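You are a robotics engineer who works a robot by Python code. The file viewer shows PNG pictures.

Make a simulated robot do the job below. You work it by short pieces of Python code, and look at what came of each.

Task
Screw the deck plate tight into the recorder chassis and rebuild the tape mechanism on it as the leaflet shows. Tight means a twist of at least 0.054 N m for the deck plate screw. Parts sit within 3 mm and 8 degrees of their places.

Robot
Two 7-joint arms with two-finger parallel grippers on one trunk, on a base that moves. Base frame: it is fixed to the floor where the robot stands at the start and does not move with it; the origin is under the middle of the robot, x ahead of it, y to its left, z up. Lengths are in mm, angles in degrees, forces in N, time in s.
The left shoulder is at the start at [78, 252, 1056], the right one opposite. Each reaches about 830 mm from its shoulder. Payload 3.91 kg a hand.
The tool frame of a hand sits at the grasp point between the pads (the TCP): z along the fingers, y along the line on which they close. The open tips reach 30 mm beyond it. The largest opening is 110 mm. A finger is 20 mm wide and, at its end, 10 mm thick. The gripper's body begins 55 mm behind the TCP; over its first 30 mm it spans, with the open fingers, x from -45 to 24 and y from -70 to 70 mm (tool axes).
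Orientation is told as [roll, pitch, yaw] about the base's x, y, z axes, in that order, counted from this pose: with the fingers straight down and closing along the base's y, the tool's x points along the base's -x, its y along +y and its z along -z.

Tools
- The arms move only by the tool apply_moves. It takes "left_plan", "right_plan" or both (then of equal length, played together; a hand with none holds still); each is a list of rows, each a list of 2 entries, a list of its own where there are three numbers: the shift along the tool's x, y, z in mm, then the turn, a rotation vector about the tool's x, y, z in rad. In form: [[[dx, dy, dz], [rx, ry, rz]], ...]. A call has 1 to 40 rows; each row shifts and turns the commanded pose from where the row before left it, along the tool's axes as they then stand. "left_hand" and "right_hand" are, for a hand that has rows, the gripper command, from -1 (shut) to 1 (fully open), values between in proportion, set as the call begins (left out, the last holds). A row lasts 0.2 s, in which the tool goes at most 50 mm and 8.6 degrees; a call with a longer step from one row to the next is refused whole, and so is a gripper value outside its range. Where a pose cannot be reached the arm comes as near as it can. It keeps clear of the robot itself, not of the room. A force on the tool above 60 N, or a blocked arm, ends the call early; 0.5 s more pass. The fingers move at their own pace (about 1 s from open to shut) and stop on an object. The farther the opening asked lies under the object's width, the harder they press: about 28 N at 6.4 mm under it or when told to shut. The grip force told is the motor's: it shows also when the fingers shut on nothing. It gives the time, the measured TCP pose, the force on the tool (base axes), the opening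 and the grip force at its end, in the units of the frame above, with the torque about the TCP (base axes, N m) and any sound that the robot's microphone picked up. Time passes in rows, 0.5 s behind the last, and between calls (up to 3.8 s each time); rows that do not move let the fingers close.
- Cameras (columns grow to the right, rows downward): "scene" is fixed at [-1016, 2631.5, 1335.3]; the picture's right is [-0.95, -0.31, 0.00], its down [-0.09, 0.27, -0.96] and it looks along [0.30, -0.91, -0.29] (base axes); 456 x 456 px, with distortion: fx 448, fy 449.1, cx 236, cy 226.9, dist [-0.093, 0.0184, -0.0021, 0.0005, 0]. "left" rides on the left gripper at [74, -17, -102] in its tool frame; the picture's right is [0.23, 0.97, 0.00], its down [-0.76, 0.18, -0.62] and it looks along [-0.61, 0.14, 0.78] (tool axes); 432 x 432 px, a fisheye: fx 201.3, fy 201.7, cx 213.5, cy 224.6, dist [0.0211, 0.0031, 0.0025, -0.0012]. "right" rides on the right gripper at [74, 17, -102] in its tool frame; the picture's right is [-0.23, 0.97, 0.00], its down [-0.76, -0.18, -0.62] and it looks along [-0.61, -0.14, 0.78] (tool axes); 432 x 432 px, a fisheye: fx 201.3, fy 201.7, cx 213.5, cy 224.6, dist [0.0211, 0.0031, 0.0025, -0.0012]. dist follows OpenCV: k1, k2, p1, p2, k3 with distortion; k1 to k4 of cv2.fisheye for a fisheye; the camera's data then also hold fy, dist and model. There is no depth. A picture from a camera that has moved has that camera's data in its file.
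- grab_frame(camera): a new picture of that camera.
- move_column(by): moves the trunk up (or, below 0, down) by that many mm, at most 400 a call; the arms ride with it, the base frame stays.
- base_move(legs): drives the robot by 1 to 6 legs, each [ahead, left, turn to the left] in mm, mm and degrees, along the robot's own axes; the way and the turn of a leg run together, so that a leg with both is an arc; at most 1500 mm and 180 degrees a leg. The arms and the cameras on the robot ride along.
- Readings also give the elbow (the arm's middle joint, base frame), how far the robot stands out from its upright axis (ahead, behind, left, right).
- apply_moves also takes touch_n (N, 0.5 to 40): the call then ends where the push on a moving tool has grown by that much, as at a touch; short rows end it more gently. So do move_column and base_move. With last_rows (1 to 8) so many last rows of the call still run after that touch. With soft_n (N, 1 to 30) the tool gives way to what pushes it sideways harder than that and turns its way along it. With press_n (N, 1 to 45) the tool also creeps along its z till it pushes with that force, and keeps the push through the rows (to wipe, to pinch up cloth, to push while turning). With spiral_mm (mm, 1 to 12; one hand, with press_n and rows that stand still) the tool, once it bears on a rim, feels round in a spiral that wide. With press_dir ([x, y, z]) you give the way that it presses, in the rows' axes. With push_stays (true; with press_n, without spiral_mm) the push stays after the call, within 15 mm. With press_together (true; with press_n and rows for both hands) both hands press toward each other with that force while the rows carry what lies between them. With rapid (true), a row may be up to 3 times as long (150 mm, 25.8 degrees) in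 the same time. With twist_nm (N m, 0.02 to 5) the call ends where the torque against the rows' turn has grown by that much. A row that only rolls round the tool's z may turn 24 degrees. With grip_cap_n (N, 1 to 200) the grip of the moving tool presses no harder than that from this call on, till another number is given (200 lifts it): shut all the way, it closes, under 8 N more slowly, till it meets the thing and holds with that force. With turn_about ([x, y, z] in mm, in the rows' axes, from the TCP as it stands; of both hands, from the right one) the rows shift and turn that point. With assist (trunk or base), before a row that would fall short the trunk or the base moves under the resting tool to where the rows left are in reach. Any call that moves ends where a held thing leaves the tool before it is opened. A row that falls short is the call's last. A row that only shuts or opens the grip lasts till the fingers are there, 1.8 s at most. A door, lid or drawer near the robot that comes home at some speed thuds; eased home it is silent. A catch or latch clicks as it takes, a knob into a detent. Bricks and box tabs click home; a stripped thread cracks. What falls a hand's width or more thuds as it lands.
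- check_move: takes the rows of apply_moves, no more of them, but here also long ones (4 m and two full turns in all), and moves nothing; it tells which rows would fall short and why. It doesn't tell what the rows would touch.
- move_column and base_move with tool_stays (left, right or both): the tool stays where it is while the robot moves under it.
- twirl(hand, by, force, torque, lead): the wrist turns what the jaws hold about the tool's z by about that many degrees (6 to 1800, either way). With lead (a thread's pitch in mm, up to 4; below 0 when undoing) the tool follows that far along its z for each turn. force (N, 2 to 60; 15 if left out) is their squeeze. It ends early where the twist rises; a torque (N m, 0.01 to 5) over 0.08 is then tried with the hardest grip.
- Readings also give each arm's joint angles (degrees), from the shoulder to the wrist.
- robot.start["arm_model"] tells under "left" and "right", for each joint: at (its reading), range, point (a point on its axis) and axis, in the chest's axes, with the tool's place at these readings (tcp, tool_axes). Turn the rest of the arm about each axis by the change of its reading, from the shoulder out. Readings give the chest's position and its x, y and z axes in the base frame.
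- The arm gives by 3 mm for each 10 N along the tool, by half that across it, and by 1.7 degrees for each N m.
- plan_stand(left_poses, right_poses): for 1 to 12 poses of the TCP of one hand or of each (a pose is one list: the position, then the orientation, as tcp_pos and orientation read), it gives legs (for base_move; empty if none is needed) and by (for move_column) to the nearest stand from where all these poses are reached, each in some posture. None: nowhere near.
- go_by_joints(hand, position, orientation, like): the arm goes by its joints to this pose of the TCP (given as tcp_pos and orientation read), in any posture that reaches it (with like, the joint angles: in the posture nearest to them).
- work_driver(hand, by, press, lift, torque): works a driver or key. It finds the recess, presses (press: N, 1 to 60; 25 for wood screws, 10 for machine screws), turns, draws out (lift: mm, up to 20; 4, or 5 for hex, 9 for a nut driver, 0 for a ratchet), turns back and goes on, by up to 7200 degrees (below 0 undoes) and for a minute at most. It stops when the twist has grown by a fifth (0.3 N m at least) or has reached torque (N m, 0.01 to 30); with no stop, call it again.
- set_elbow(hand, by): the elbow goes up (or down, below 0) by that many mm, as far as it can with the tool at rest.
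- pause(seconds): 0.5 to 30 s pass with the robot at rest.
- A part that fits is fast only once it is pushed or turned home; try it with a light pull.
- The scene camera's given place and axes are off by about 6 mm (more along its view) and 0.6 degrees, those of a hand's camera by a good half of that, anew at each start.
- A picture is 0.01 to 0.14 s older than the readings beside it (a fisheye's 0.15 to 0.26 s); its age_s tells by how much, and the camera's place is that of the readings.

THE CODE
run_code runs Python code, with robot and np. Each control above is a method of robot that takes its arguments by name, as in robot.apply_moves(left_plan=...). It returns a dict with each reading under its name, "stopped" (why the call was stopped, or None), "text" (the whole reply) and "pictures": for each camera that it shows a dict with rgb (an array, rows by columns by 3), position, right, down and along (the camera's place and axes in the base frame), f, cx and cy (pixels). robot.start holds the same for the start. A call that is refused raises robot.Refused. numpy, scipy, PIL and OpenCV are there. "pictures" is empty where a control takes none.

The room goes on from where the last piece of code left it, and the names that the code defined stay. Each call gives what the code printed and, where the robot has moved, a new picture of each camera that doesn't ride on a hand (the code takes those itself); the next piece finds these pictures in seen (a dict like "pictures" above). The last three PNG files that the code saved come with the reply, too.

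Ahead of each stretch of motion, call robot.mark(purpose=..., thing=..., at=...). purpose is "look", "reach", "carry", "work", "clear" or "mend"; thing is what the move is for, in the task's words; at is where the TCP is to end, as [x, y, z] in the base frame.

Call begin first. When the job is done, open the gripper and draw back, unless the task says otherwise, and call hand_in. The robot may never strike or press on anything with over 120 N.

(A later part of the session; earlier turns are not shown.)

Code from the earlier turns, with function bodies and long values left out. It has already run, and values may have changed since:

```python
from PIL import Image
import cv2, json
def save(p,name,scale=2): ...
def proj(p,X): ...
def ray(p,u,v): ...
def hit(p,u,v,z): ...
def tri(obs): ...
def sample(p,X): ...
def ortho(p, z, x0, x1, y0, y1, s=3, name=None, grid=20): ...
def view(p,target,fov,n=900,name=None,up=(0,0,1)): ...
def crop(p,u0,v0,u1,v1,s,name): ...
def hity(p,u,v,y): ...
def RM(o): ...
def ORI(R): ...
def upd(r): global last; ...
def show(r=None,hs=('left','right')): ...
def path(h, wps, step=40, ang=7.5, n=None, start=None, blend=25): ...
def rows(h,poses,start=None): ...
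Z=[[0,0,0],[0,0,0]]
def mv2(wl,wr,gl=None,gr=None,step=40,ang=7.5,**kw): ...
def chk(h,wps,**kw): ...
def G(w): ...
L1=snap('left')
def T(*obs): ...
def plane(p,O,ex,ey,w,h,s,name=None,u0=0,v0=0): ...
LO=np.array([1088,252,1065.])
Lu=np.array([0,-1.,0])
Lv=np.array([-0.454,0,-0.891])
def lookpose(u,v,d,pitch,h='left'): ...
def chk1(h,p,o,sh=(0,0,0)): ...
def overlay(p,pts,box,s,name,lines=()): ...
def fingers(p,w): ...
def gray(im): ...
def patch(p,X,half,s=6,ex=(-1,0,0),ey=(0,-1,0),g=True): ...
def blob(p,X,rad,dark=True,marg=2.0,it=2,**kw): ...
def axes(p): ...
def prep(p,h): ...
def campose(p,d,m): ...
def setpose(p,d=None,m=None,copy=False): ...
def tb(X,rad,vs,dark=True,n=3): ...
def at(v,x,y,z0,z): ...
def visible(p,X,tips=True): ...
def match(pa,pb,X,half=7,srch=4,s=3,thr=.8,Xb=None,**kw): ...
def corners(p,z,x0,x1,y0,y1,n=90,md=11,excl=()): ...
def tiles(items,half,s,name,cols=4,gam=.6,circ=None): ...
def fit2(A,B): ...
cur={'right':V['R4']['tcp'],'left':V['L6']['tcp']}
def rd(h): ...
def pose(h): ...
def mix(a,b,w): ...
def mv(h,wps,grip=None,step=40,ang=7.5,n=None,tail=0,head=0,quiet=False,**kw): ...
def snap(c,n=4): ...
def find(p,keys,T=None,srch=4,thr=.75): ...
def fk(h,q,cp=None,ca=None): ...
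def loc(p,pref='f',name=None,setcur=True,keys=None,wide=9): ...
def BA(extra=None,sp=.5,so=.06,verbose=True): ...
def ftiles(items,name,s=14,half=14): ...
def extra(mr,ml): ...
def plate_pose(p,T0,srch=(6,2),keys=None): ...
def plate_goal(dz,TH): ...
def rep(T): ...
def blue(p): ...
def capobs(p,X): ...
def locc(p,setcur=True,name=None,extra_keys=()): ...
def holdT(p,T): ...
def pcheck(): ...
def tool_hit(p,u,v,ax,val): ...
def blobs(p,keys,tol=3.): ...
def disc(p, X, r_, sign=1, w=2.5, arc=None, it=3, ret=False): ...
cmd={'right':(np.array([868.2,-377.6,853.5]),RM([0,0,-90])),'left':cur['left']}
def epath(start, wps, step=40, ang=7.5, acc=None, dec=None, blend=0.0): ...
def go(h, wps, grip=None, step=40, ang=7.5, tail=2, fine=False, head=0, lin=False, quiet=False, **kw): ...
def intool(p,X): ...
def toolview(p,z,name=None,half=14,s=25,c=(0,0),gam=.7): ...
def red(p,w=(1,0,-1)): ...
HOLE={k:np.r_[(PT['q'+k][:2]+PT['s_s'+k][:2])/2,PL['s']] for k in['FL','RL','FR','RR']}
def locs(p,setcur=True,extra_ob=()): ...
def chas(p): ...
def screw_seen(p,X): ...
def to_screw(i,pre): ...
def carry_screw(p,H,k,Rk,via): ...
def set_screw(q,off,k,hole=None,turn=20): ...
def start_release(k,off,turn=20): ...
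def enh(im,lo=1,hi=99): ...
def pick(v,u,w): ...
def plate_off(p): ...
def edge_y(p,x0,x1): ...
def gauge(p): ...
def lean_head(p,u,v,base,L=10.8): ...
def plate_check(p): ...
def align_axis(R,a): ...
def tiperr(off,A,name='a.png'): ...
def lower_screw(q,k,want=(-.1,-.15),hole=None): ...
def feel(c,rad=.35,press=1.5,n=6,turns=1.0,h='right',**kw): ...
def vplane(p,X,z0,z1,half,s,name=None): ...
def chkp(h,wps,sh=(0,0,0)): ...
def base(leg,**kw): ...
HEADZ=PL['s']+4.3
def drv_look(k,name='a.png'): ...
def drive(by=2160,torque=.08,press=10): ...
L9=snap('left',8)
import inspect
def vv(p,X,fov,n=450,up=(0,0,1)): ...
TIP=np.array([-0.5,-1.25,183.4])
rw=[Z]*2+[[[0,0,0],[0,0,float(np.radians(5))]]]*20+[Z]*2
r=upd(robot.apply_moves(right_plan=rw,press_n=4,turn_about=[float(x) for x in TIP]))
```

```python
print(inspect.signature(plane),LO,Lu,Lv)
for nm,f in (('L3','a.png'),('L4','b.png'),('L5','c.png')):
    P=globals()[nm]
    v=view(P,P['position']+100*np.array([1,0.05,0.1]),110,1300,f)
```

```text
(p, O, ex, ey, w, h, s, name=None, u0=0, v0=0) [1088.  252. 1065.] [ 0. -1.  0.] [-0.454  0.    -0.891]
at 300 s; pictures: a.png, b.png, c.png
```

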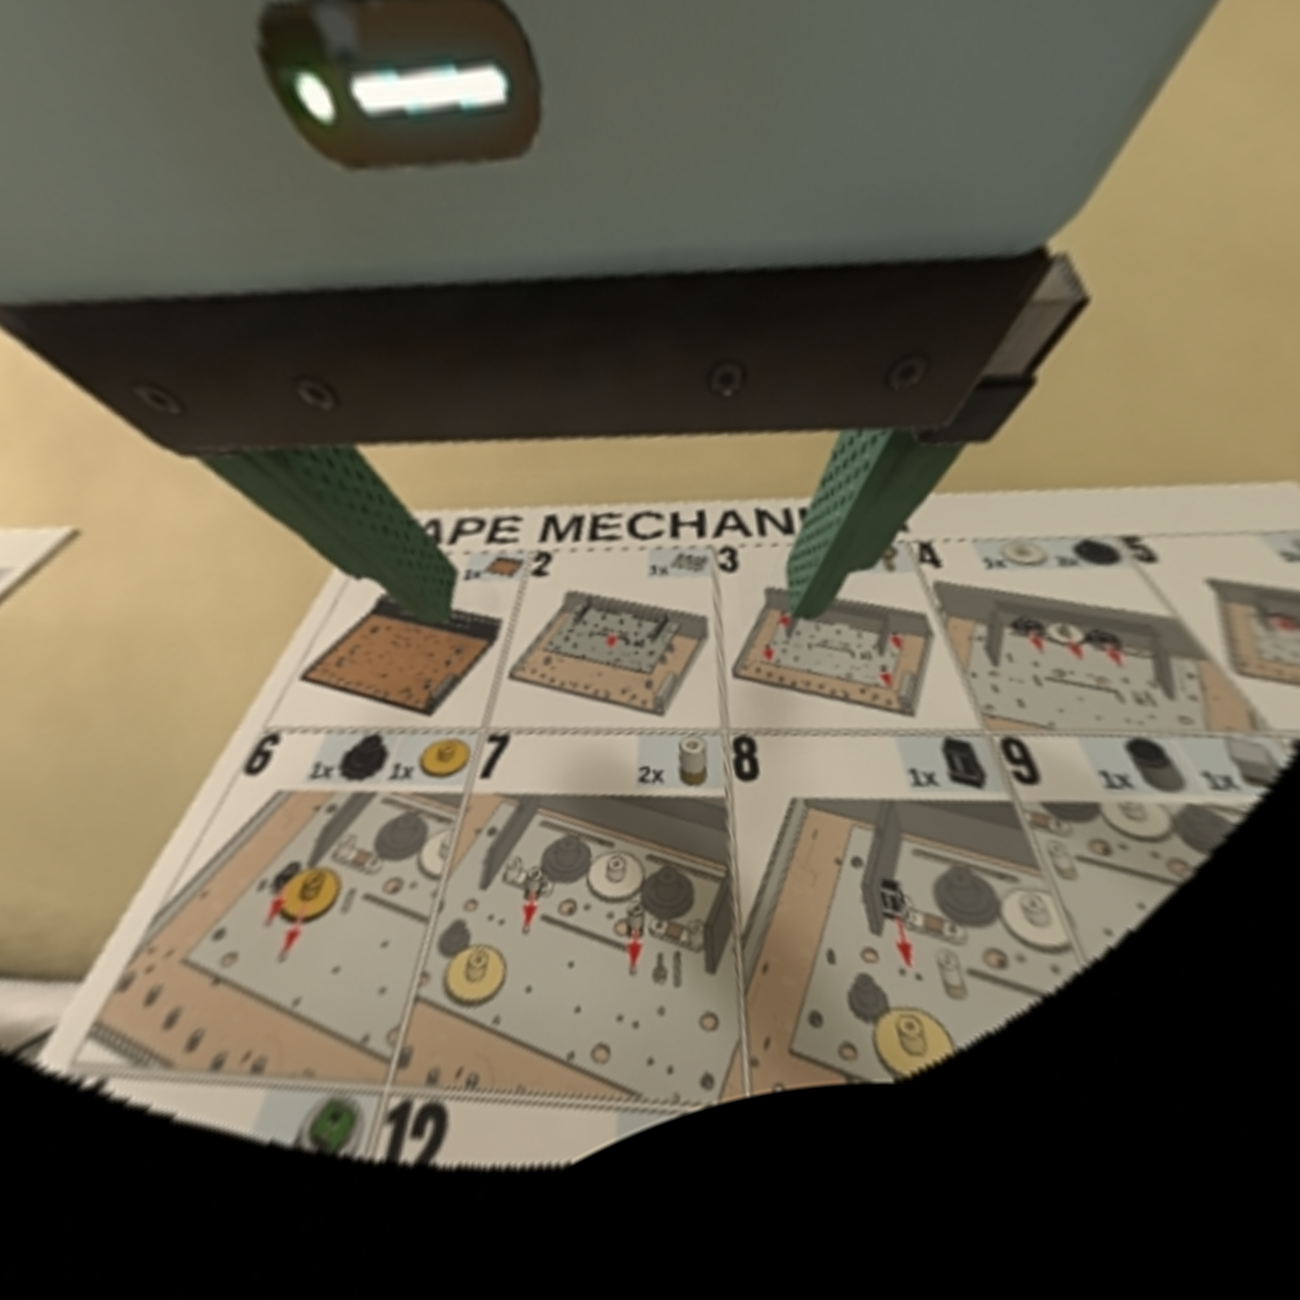

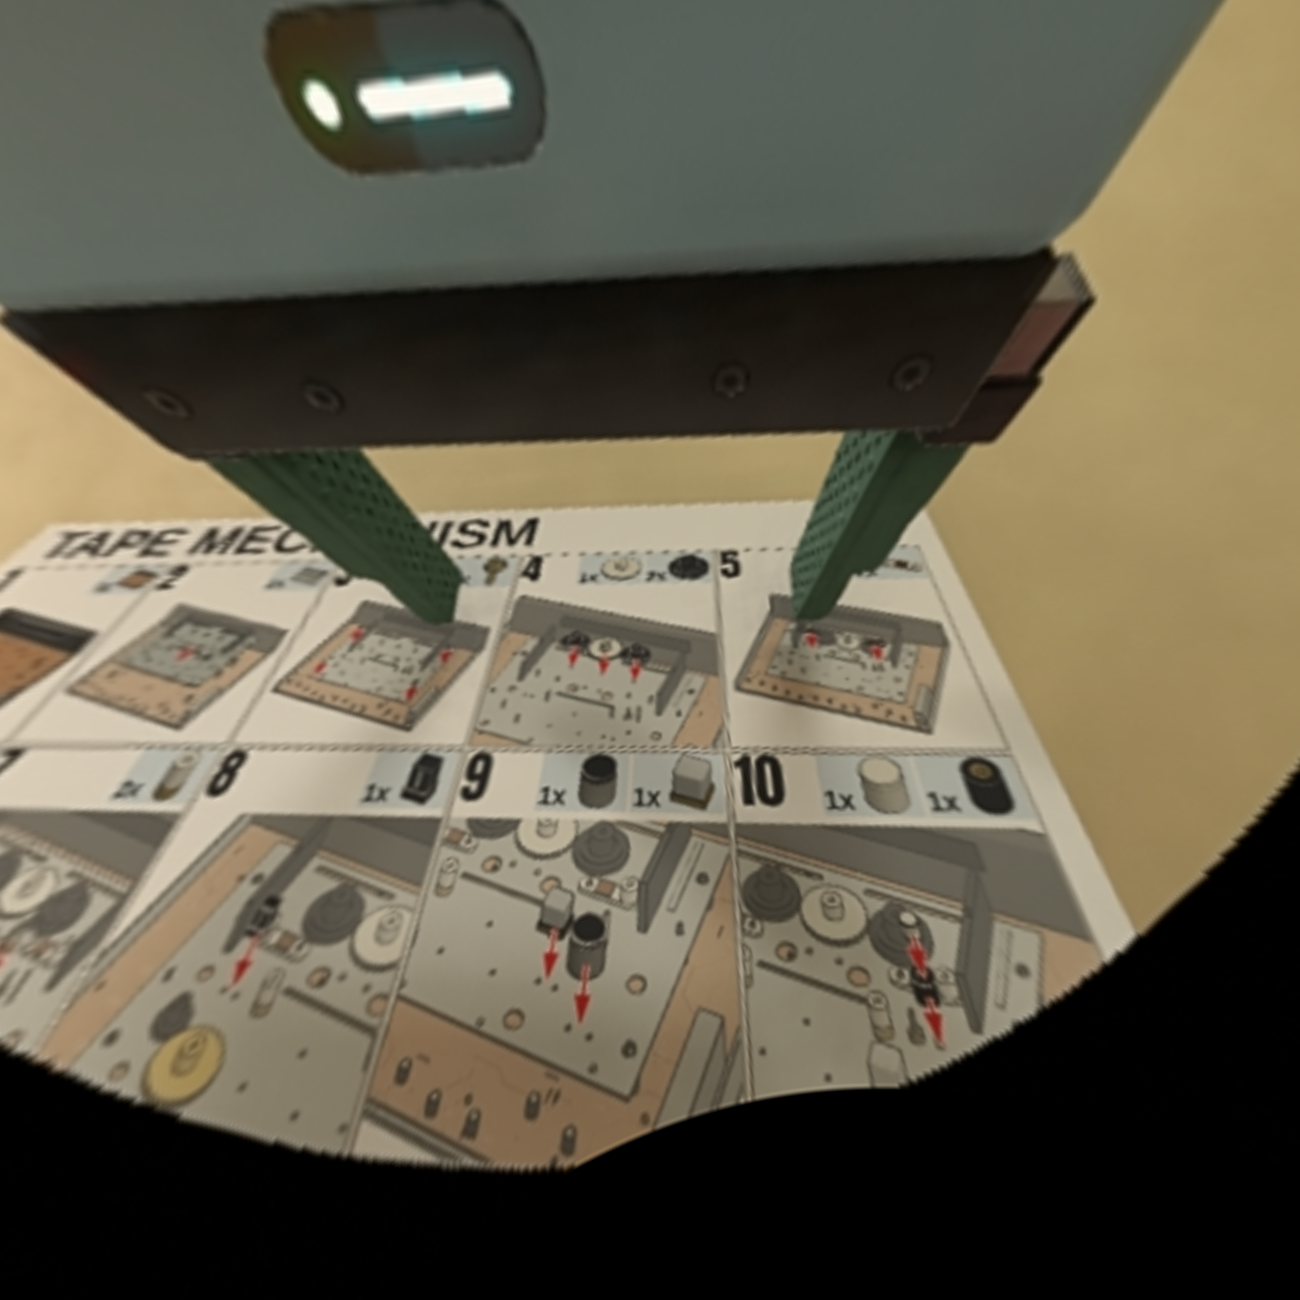

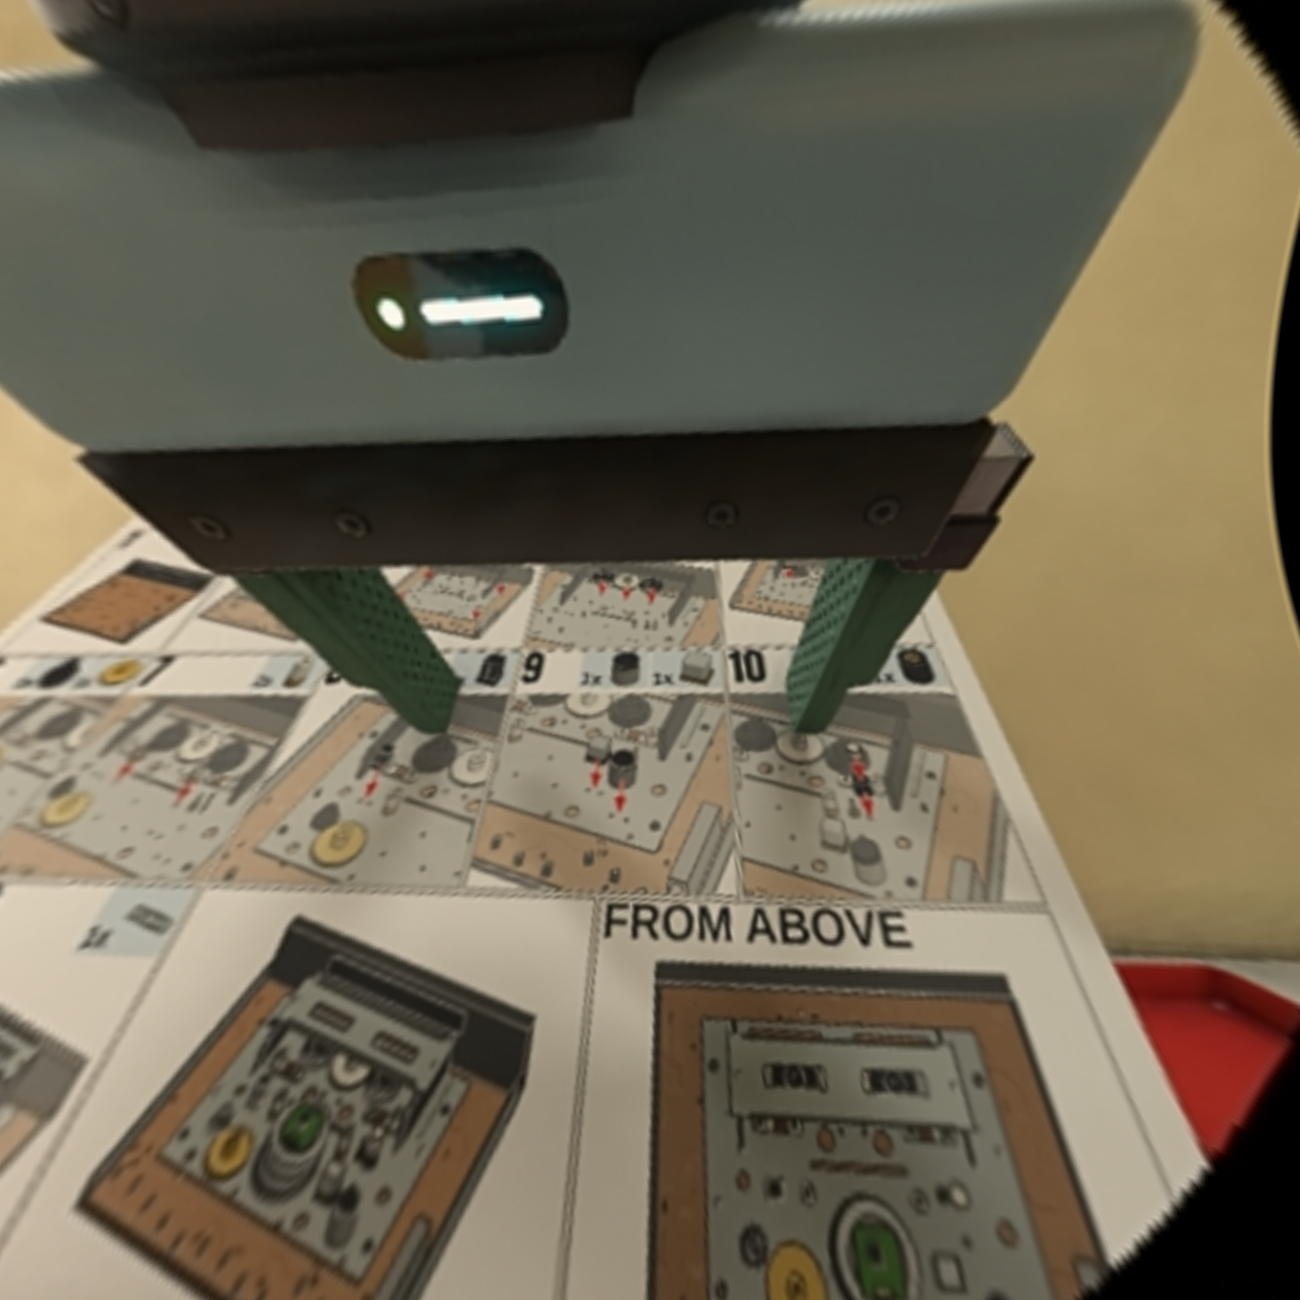

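```python
robot.mark(purpose='work',thing='deck plate screw',at=list(cur['right'][0]-[0,0,2]))
rw=[Z]*1+[[[.35,0,0],[0,0,0]]]*10+[Z]*4
r=upd(robot.apply_moves(right_plan=rw,press_n=4,push_stays=True));show(r,('right',));print(r['right_mean force'],r['right_joint angles'])
r=upd(robot.pause(seconds=1));print(r['right_mean force'],r['right_torque'],r['right_tcp_pos'],r['right_orientation'])
cmd['right']=cur['right']=rd('right')
p,h=drv_look('RR','a.png')
```

```text
t 303.2 stopped: None
  right [753.9, -268.9, 1018.9] [0.3, -0.1, 95.9] F [0.3, 1.3, 2.3] T [0.17, -0.03, -0.02] open 28.8 grip 27.5
[0.15, 1.13, 2.77] [133.1, 66.2, -76.8, 105.2, -79.1, 111.0, 125.7]
[0.06, 1.3, 3.23] [0.21, -0.05, 0.0] [753.9, -269.0, 1018.9] [0.3, -0.1, 95.9]
loc 20 med 0.12 d [-0.35  0.05 -1.09 -0.09 -0.06 -0.06] tcp [ 753.37 -268.99 1017.81] [2.300e-01 2.000e-02 9.584e+01]
head top in tool [ -0.39  -0.67 183.14]
at 304 s; pictures: scene, a.png
```

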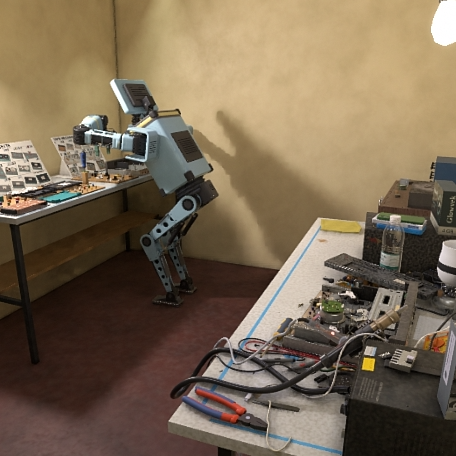

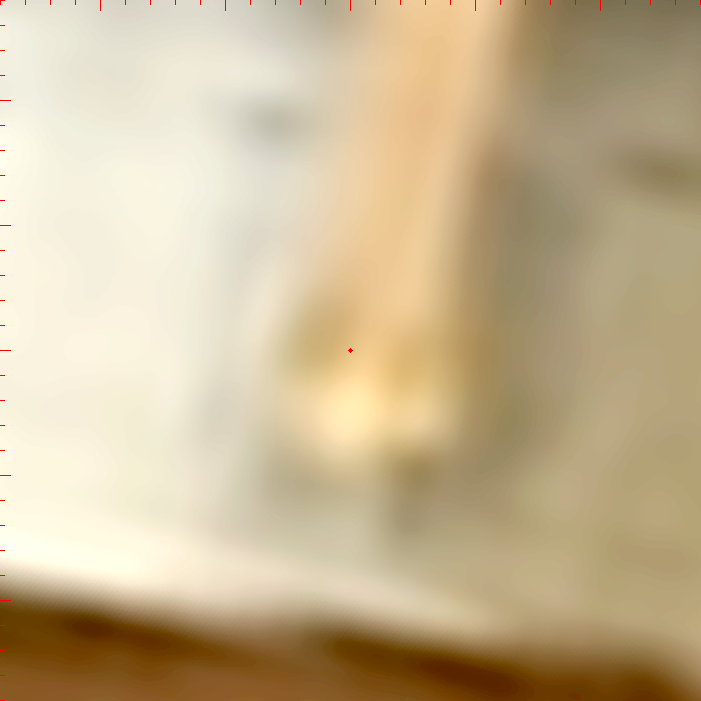

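```python
rw=[Z]*1+[[[.3,0,0],[0,0,0]]]*5+[Z]*5
r=upd(robot.apply_moves(right_plan=rw,press_n=2,push_stays=True));show(r,('right',));print(r['right_mean force'],r['right_joint angles'])
r=upd(robot.pause(seconds=1));print(r['right_mean force'],r['right_torque'],r['right_tcp_pos'],r['right_orientation'])
cmd['right']=cur['right']=rd('right')
p,h=drv_look('RR','a.png')
```

```text
t 306.7 stopped: None
  right [753.1, -272.3, 1014.2] [0.4, 0.3, 96.0] F [0.3, 0.1, -1.2] T [-0.03, 0.01, 0.0] open 28.8 grip 28.0
[-0.03, 0.1, -0.83] [132.8, 66.3, -77.0, 105.1, -79.6, 111.0, 125.2]
[-0.17, -0.81, -0.63] [-0.22, -0.01, 0.01] [753.3, -271.5, 1014.6] [0.5, 0.6, 96.0]
loc 19 med 0.19 d [ 0.47  0.63 -0.26 -0.03 -0.03 -0.04] tcp [ 753.71 -271.26 1013.42] [ 0.44  0.69 95.91]
head top in tool [ -4.79  -1.19 178.7 ]
at 308 s; pictures: scene, a.png
```

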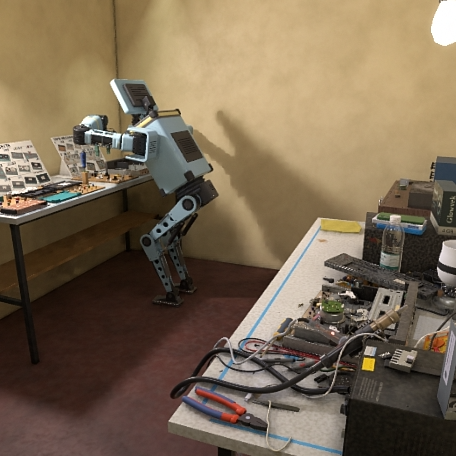

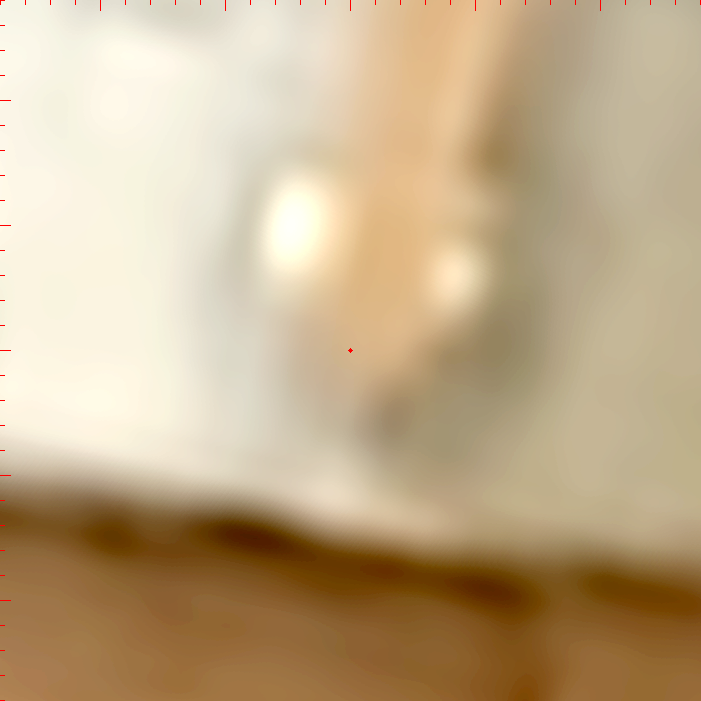

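```python
TIP=np.array([0.9,-1.2,183.2])
Rw=align_axis(RM([0,0,96]),TIP/np.linalg.norm(TIP))
tg=np.r_[HOLE['RR'][:2],HEADZ+2.5]-Rw@TIP
robot.mark(purpose='mend',thing='deck plate screw',at=list(tg))
c=cur['right'][0]
go('right',[(c+[0,0,8.5],None),(tg+[0,0,1.5],Rw),(tg,Rw)],fine=True,step=3,tail=3)
p,h=drv_look('RR')
```

```text
t 309.7 right [752.8, -270.3, 1020.7] [0.2, -0.9, 95.9] err [-0.1 -1.4 -0.9] F [0.04, -0.08, -0.67] T [0.01, 0.01, -0.01] open 28.8 grip 27.5 elb [518.5, -434.8, 1091.6]
loc 19 med 0.15 d [-0.23  0.98 -0.58 -0.05 -0.09 -0.01] tcp [ 752.5  -269.45 1019.29] [ 0.11 -0.73 95.92]
head top in tool [  1.67  -1.2  184.61]
at 310 s; pictures: scene, a.png
```

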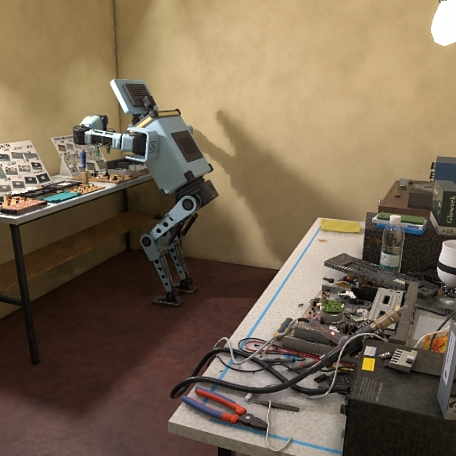

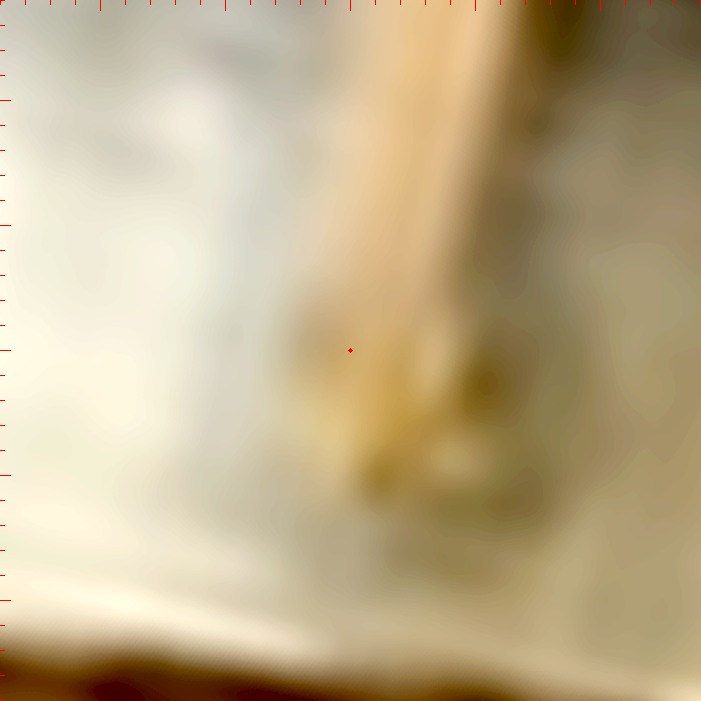

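```python
robot.mark(purpose='work',thing='deck plate screw',at=list(cur['right'][0]-[0,0,3]))
rw=[[[.45,-.1,.3],[0,0,0]]]*2+[Z]*3+[[[0,0,0],[0,0,float(np.radians(-4))]]]*26+[Z]*2
r=upd(robot.apply_moves(right_plan=rw,press_n=2,turn_about=[float(x) for x in TIP]));show(r,('right',));print(r['right_mean force'],r['right_joint angles'])
cmd['right']=cur['right']=rd('right')
p,h=drv_look('RR','a.png')
```

```text
t 316.5 stopped: None
  right [752.9, -272.2, 1017.9] [-0.7, 0.0, -159.9] F [-0.6, 0.0, 0.1] T [0.03, -0.05, 0.01] open 28.8 grip 27.8
[-0.01, -0.09, 1.55] [126.1, 65.8, -67.9, 105.0, -80.8, 113.7, 21.3]
loc 18 med 0.2 d [ 0.79 -0.46 -0.05 -0.04 -0.03  0.05] tcp [ 754.04 -272.96 1017.83] [-6.300e-01  1.100e-01 -1.598e+02]
head top in tool [  0.42  -2.28 183.2 ]
at 317 s; pictures: scene, a.png
```

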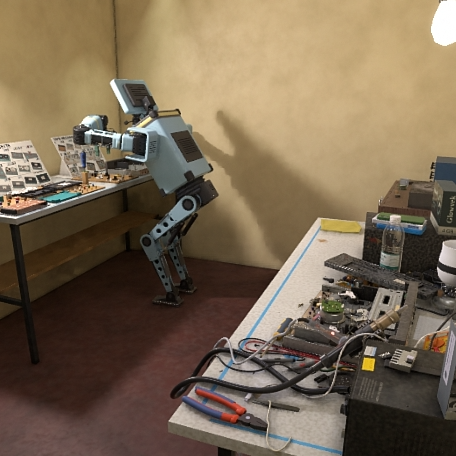

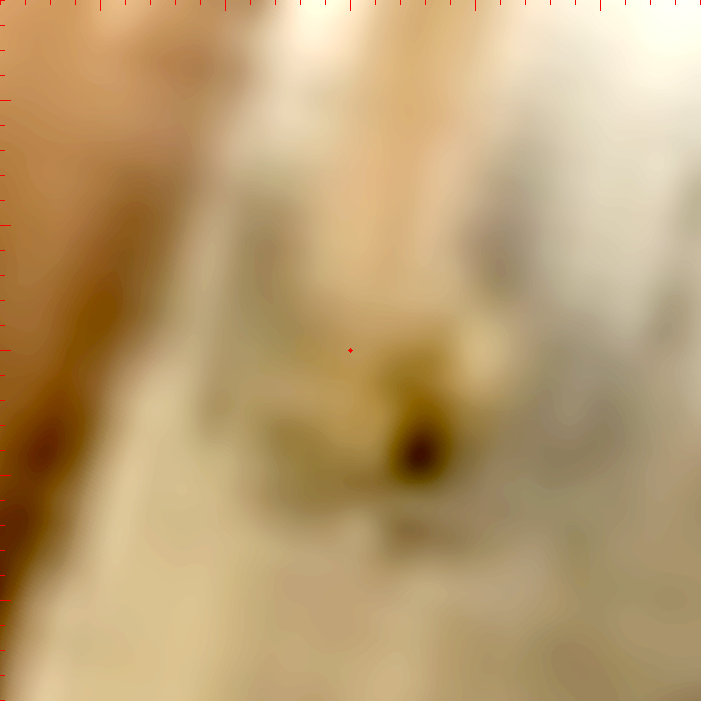

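```python
view(L1,[800,450,850],80,1200,'a.png')
view(L9,[745,375,900],80,1000,'b.png')
S2=snap('scene',16)
Image.fromarray(cv2.resize(S2['rgb'][110:230,0:150],None,fx=8,fy=8,interpolation=cv2.INTER_CUBIC)).save('c.png')
```

```text
at 317 s; pictures: a.png, b.png, c.png
```

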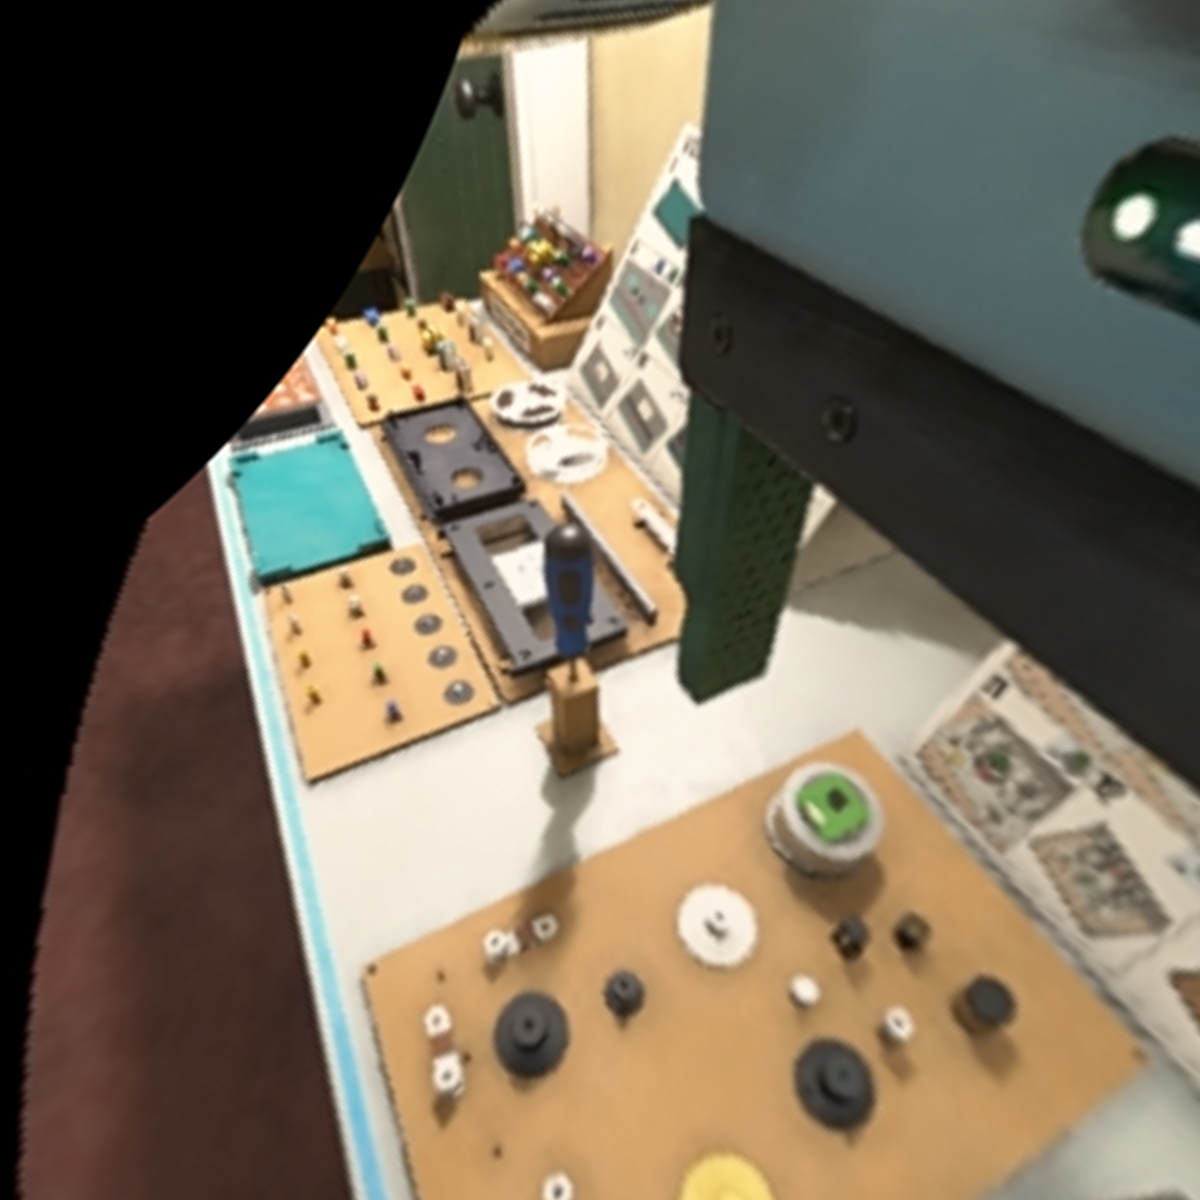

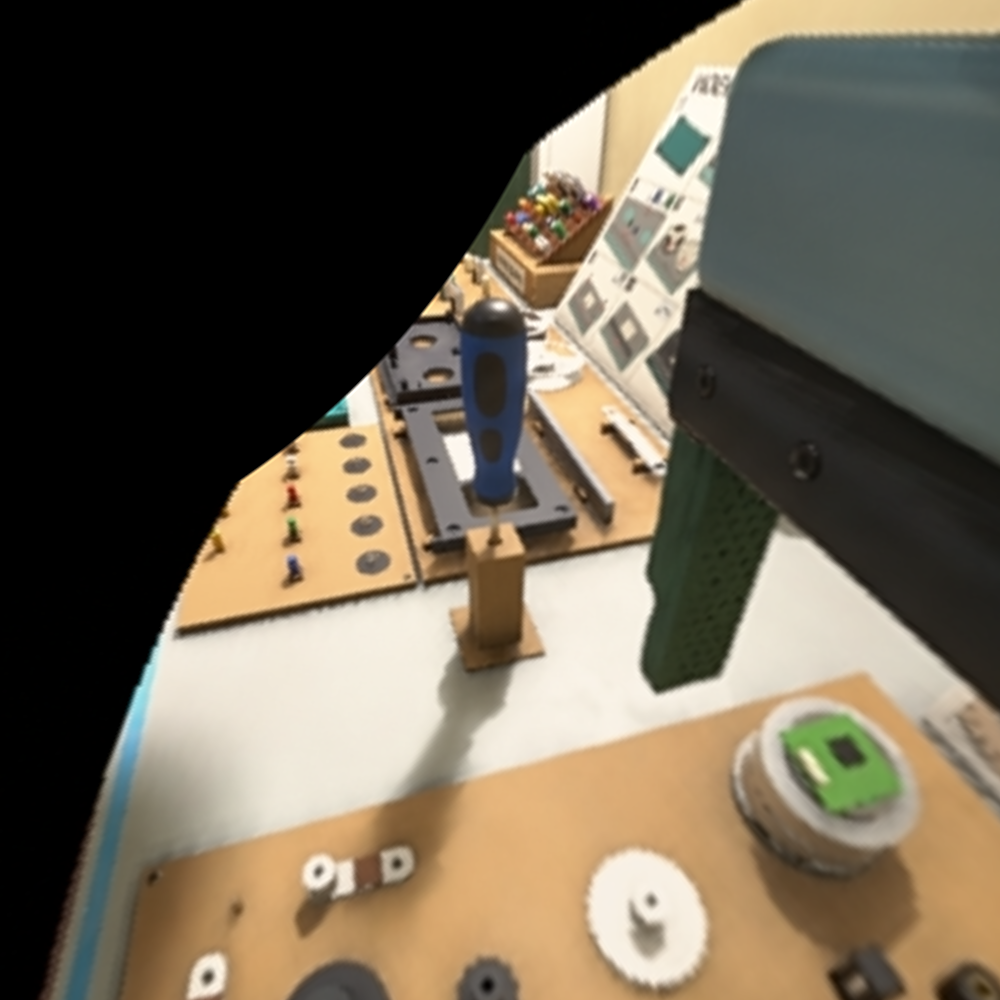

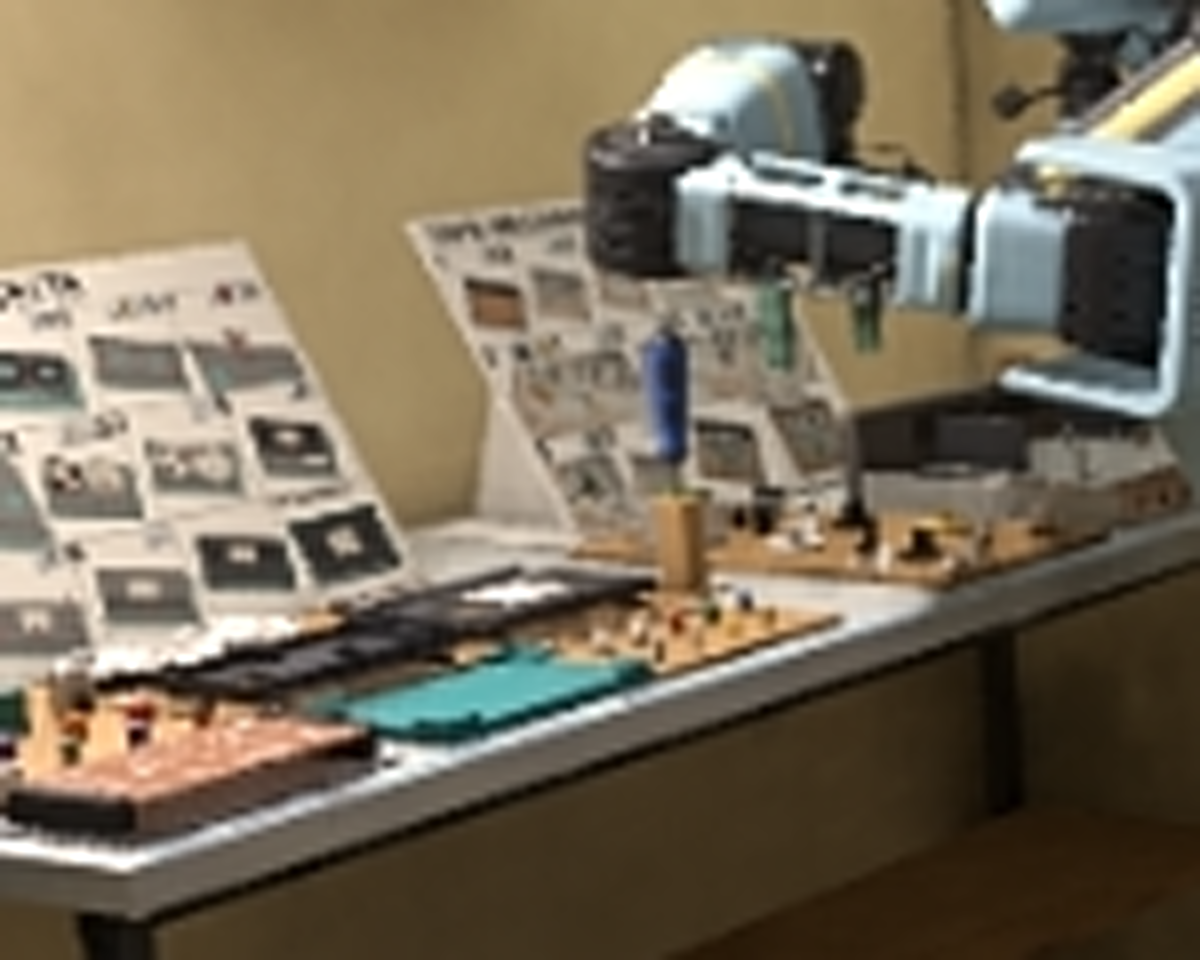

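```python
TIP=np.array([0.6,-1.2,183.2])
Rw=align_axis(RM([0,0,-156]),TIP/np.linalg.norm(TIP))
tg=np.r_[HOLE['RL'][:2],HEADZ+7]-Rw@TIP
c=cur['right'][0]
wps=[(c+[0,-1,35],None),(np.r_[c[0],c[1]+4,1082],Rw),(np.r_[tg[0],c[1]+30,1090],Rw),(np.r_[tg[0],tg[1]-20,1090],Rw),(np.r_[tg[0],tg[1]+2,1078],Rw),(tg+[0,1,15],Rw),(tg,Rw)]
print(chkp('right',wps))
```

```text
(0, 0, 0) 8 every row is in reach
None
at 317 s; pictures: scene
```

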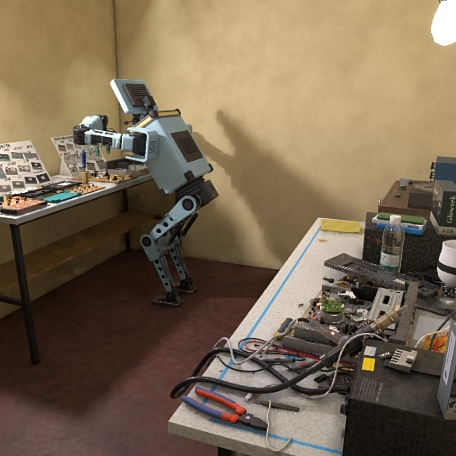

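```python
robot.mark(purpose='reach',thing='deck plate screw (rear left)',at=list(tg))
go('right',wps,fine=True,step=30,tail=3)
p,h=drv_look('RL')
L10=snap('left',16)
v=view(L10,np.r_[HOLE['RL'][:2],HEADZ+8],10,800);Image.fromarray(enh(v['rgb'])).save('b.png')
```

```text
t 320.4 right [759.7, -25.8, 1024.6] [0.4, -0.3, -156.0] err [ 2.6  2.  -0.3] F [-0.19, 0.2, -0.99] T [0.01, 0.03, 0.03] open 28.8 grip 28.3 elb [639.8, -304.8, 1162.8]
loc 18 med 0.19 d [-0.08 -0.28  0.2   0.01 -0.01  0.02] tcp [ 760.09  -27.34 1024.27] [   0.4    -0.24 -155.99]
head top in tool [ -1.38  -1.   189.61]
at 320 s; pictures: scene, a.png, b.png
```

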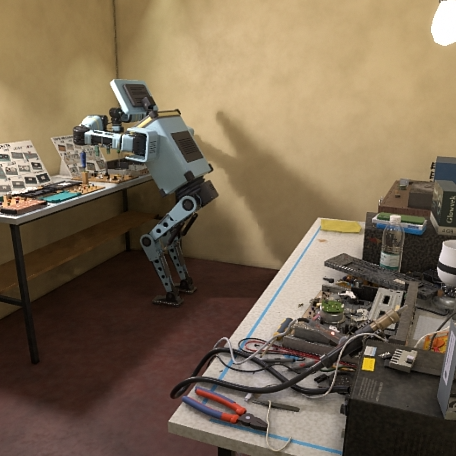

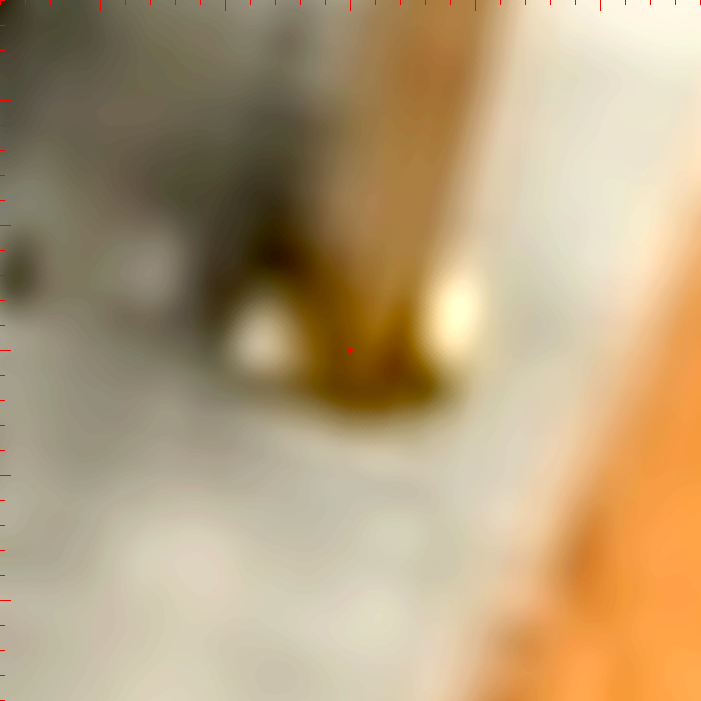

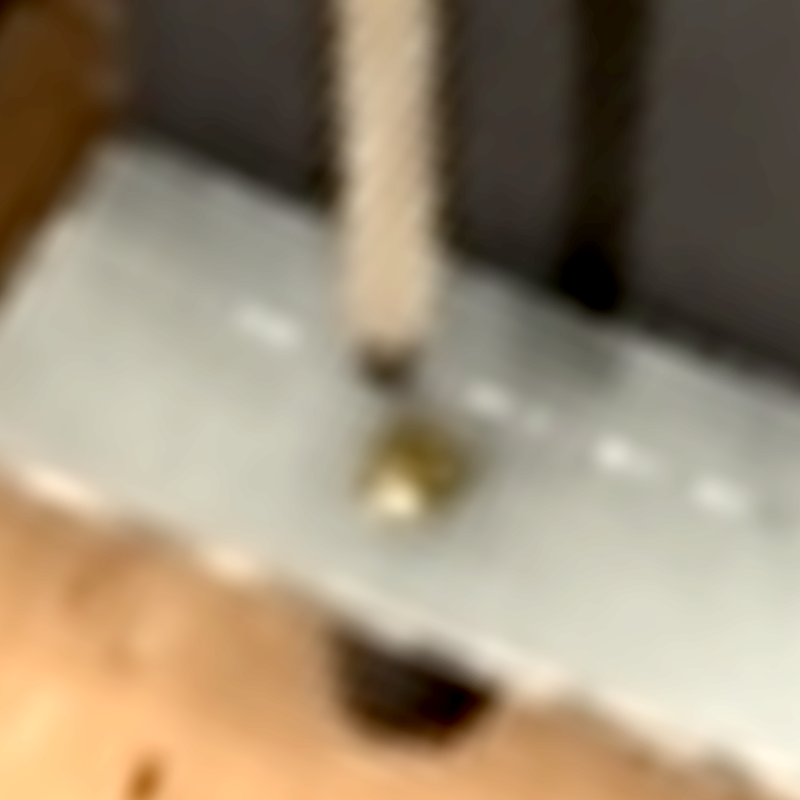

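```python
TIP=np.array([0.35,-1.15,183.2])
def side(k,name='b.png'):
    L=snap('left',12);v=view(L,np.r_[HOLE[k][:2],HEADZ+3],8,800);im=enh(v['rgb']).copy()
    for x in range(0,800,50):cv2.line(im,(x,0),(x,10),(255,0,0),1);cv2.line(im,(x,790),(x,799),(255,0,0),1)
    Image.fromarray(im).save(name);print('px/mm',v['f']/np.linalg.norm(L['position']-np.r_[HOLE[k][:2],HEADZ]));return L
t,R=cur['right'];tg=t+R@np.array([-1.5,.2,1.5])
robot.mark(purpose='reach',thing='deck plate screw (rear left)',at=list(tg))
go('right',[(tg,None)],fine=True,step=1,tail=3)
p,h=drv_look('RL');L10=side('RL')
```

```text
t 321.7 right [759.0, -28.9, 1022.1] [0.4, -0.3, -155.9] err [ 2.8 -0.6 -1.3] F [0.33, 0.11, -0.75] T [-0.01, -0.01, 0.02] open 28.8 grip 28.0 elb [637.1, -307.3, 1161.6]
loc 19 med 0.22 d [-0.14  0.09  1.26 -0.02 -0.01 -0.04] tcp [ 758.34  -29.1  1022.67] [   0.4    -0.27 -155.98]
head top in tool [  1.05  -1.91 187.99]
px/mm 18.03270031384798
at 322 s; pictures: scene, a.png, b.png
```

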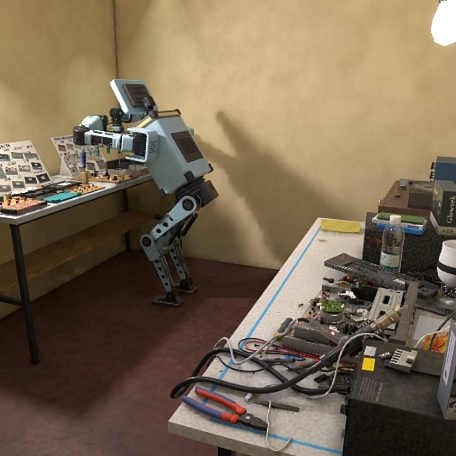

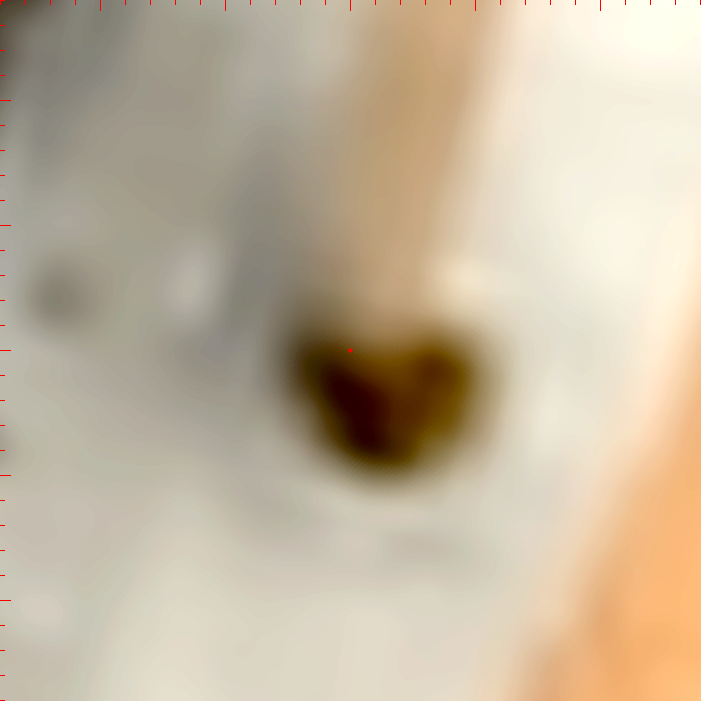

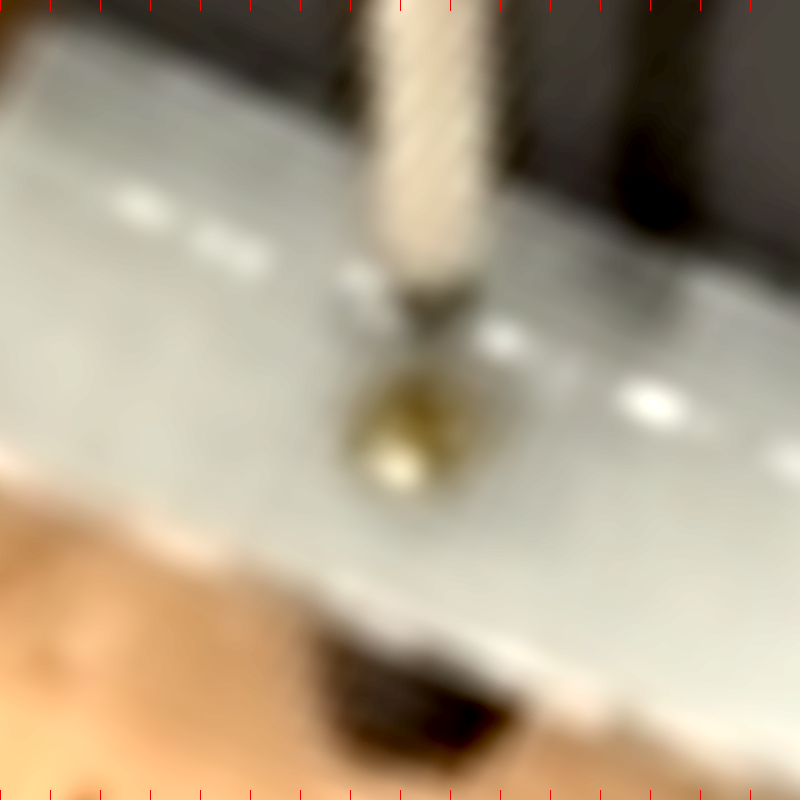

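```python
TIP=np.array([0.2,-1.15,183.2])
t,R=cur['right'];tg=t+R@np.array([.45,-.35,0])
go('right',[(tg,None)],fine=True,step=1,tail=2)
p,h=drv_look('RL')
if np.linalg.norm(h[:2]-TIP[:2])<.8:
    r=drive(by=1440,torque=.08,press=10)
    p,h=drv_look('RL')
L10=side('RL')
```

```text
t 322.6 right [757.0, -27.5, 1022.3] [0.3, -0.3, -156.0] err [ 0.1  0.4 -0.9] F [0.02, -0.3, -1.05] T [0.01, -0.01, -0.02] open 28.8 grip 28.4 elb [639.6, -305.2, 1160.7]
loc 17 med 0.21 d [ 0.81  0.02  1.48 -0.02 -0.03  0.03] tcp [ 758.19  -28.43 1023.13] [   0.33   -0.21 -155.99]
head top in tool [  0.7   -1.   188.46]
time: 385.4
right_tcp_pos: [758.0, -28.1, 1018.1]
right_orientation: [-0.3, -0.5, -40.9]
right_wrist_force: [-0.6, 0.2, 0.4]
right_mean force: [-0.01, -0.2, 3.18]
right_torque: [0.01, -0.02, 0.02]
right_opening: 28.8
right_grasp_force: 27.9
right_joint angles: [137.5, 34.0, -82.5, 105.1, -73.7, 102.3, -65.6]
right_elbow: [643.5, -304.1, 1137.5]
turned: 0.0
stopped: the bit has found no recess
loc 27 med 0.17 d [ 1.16 -0.07  0.4  -0.03  0.02  0.09] tcp [ 758.74  -28.19 1018.32] [ -0.34  -0.4  -40.75]
head top in tool [  1.44   0.52 183.65]
px/mm 18.026011754133556
at 385 s; pictures: scene, a.png, b.png
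```

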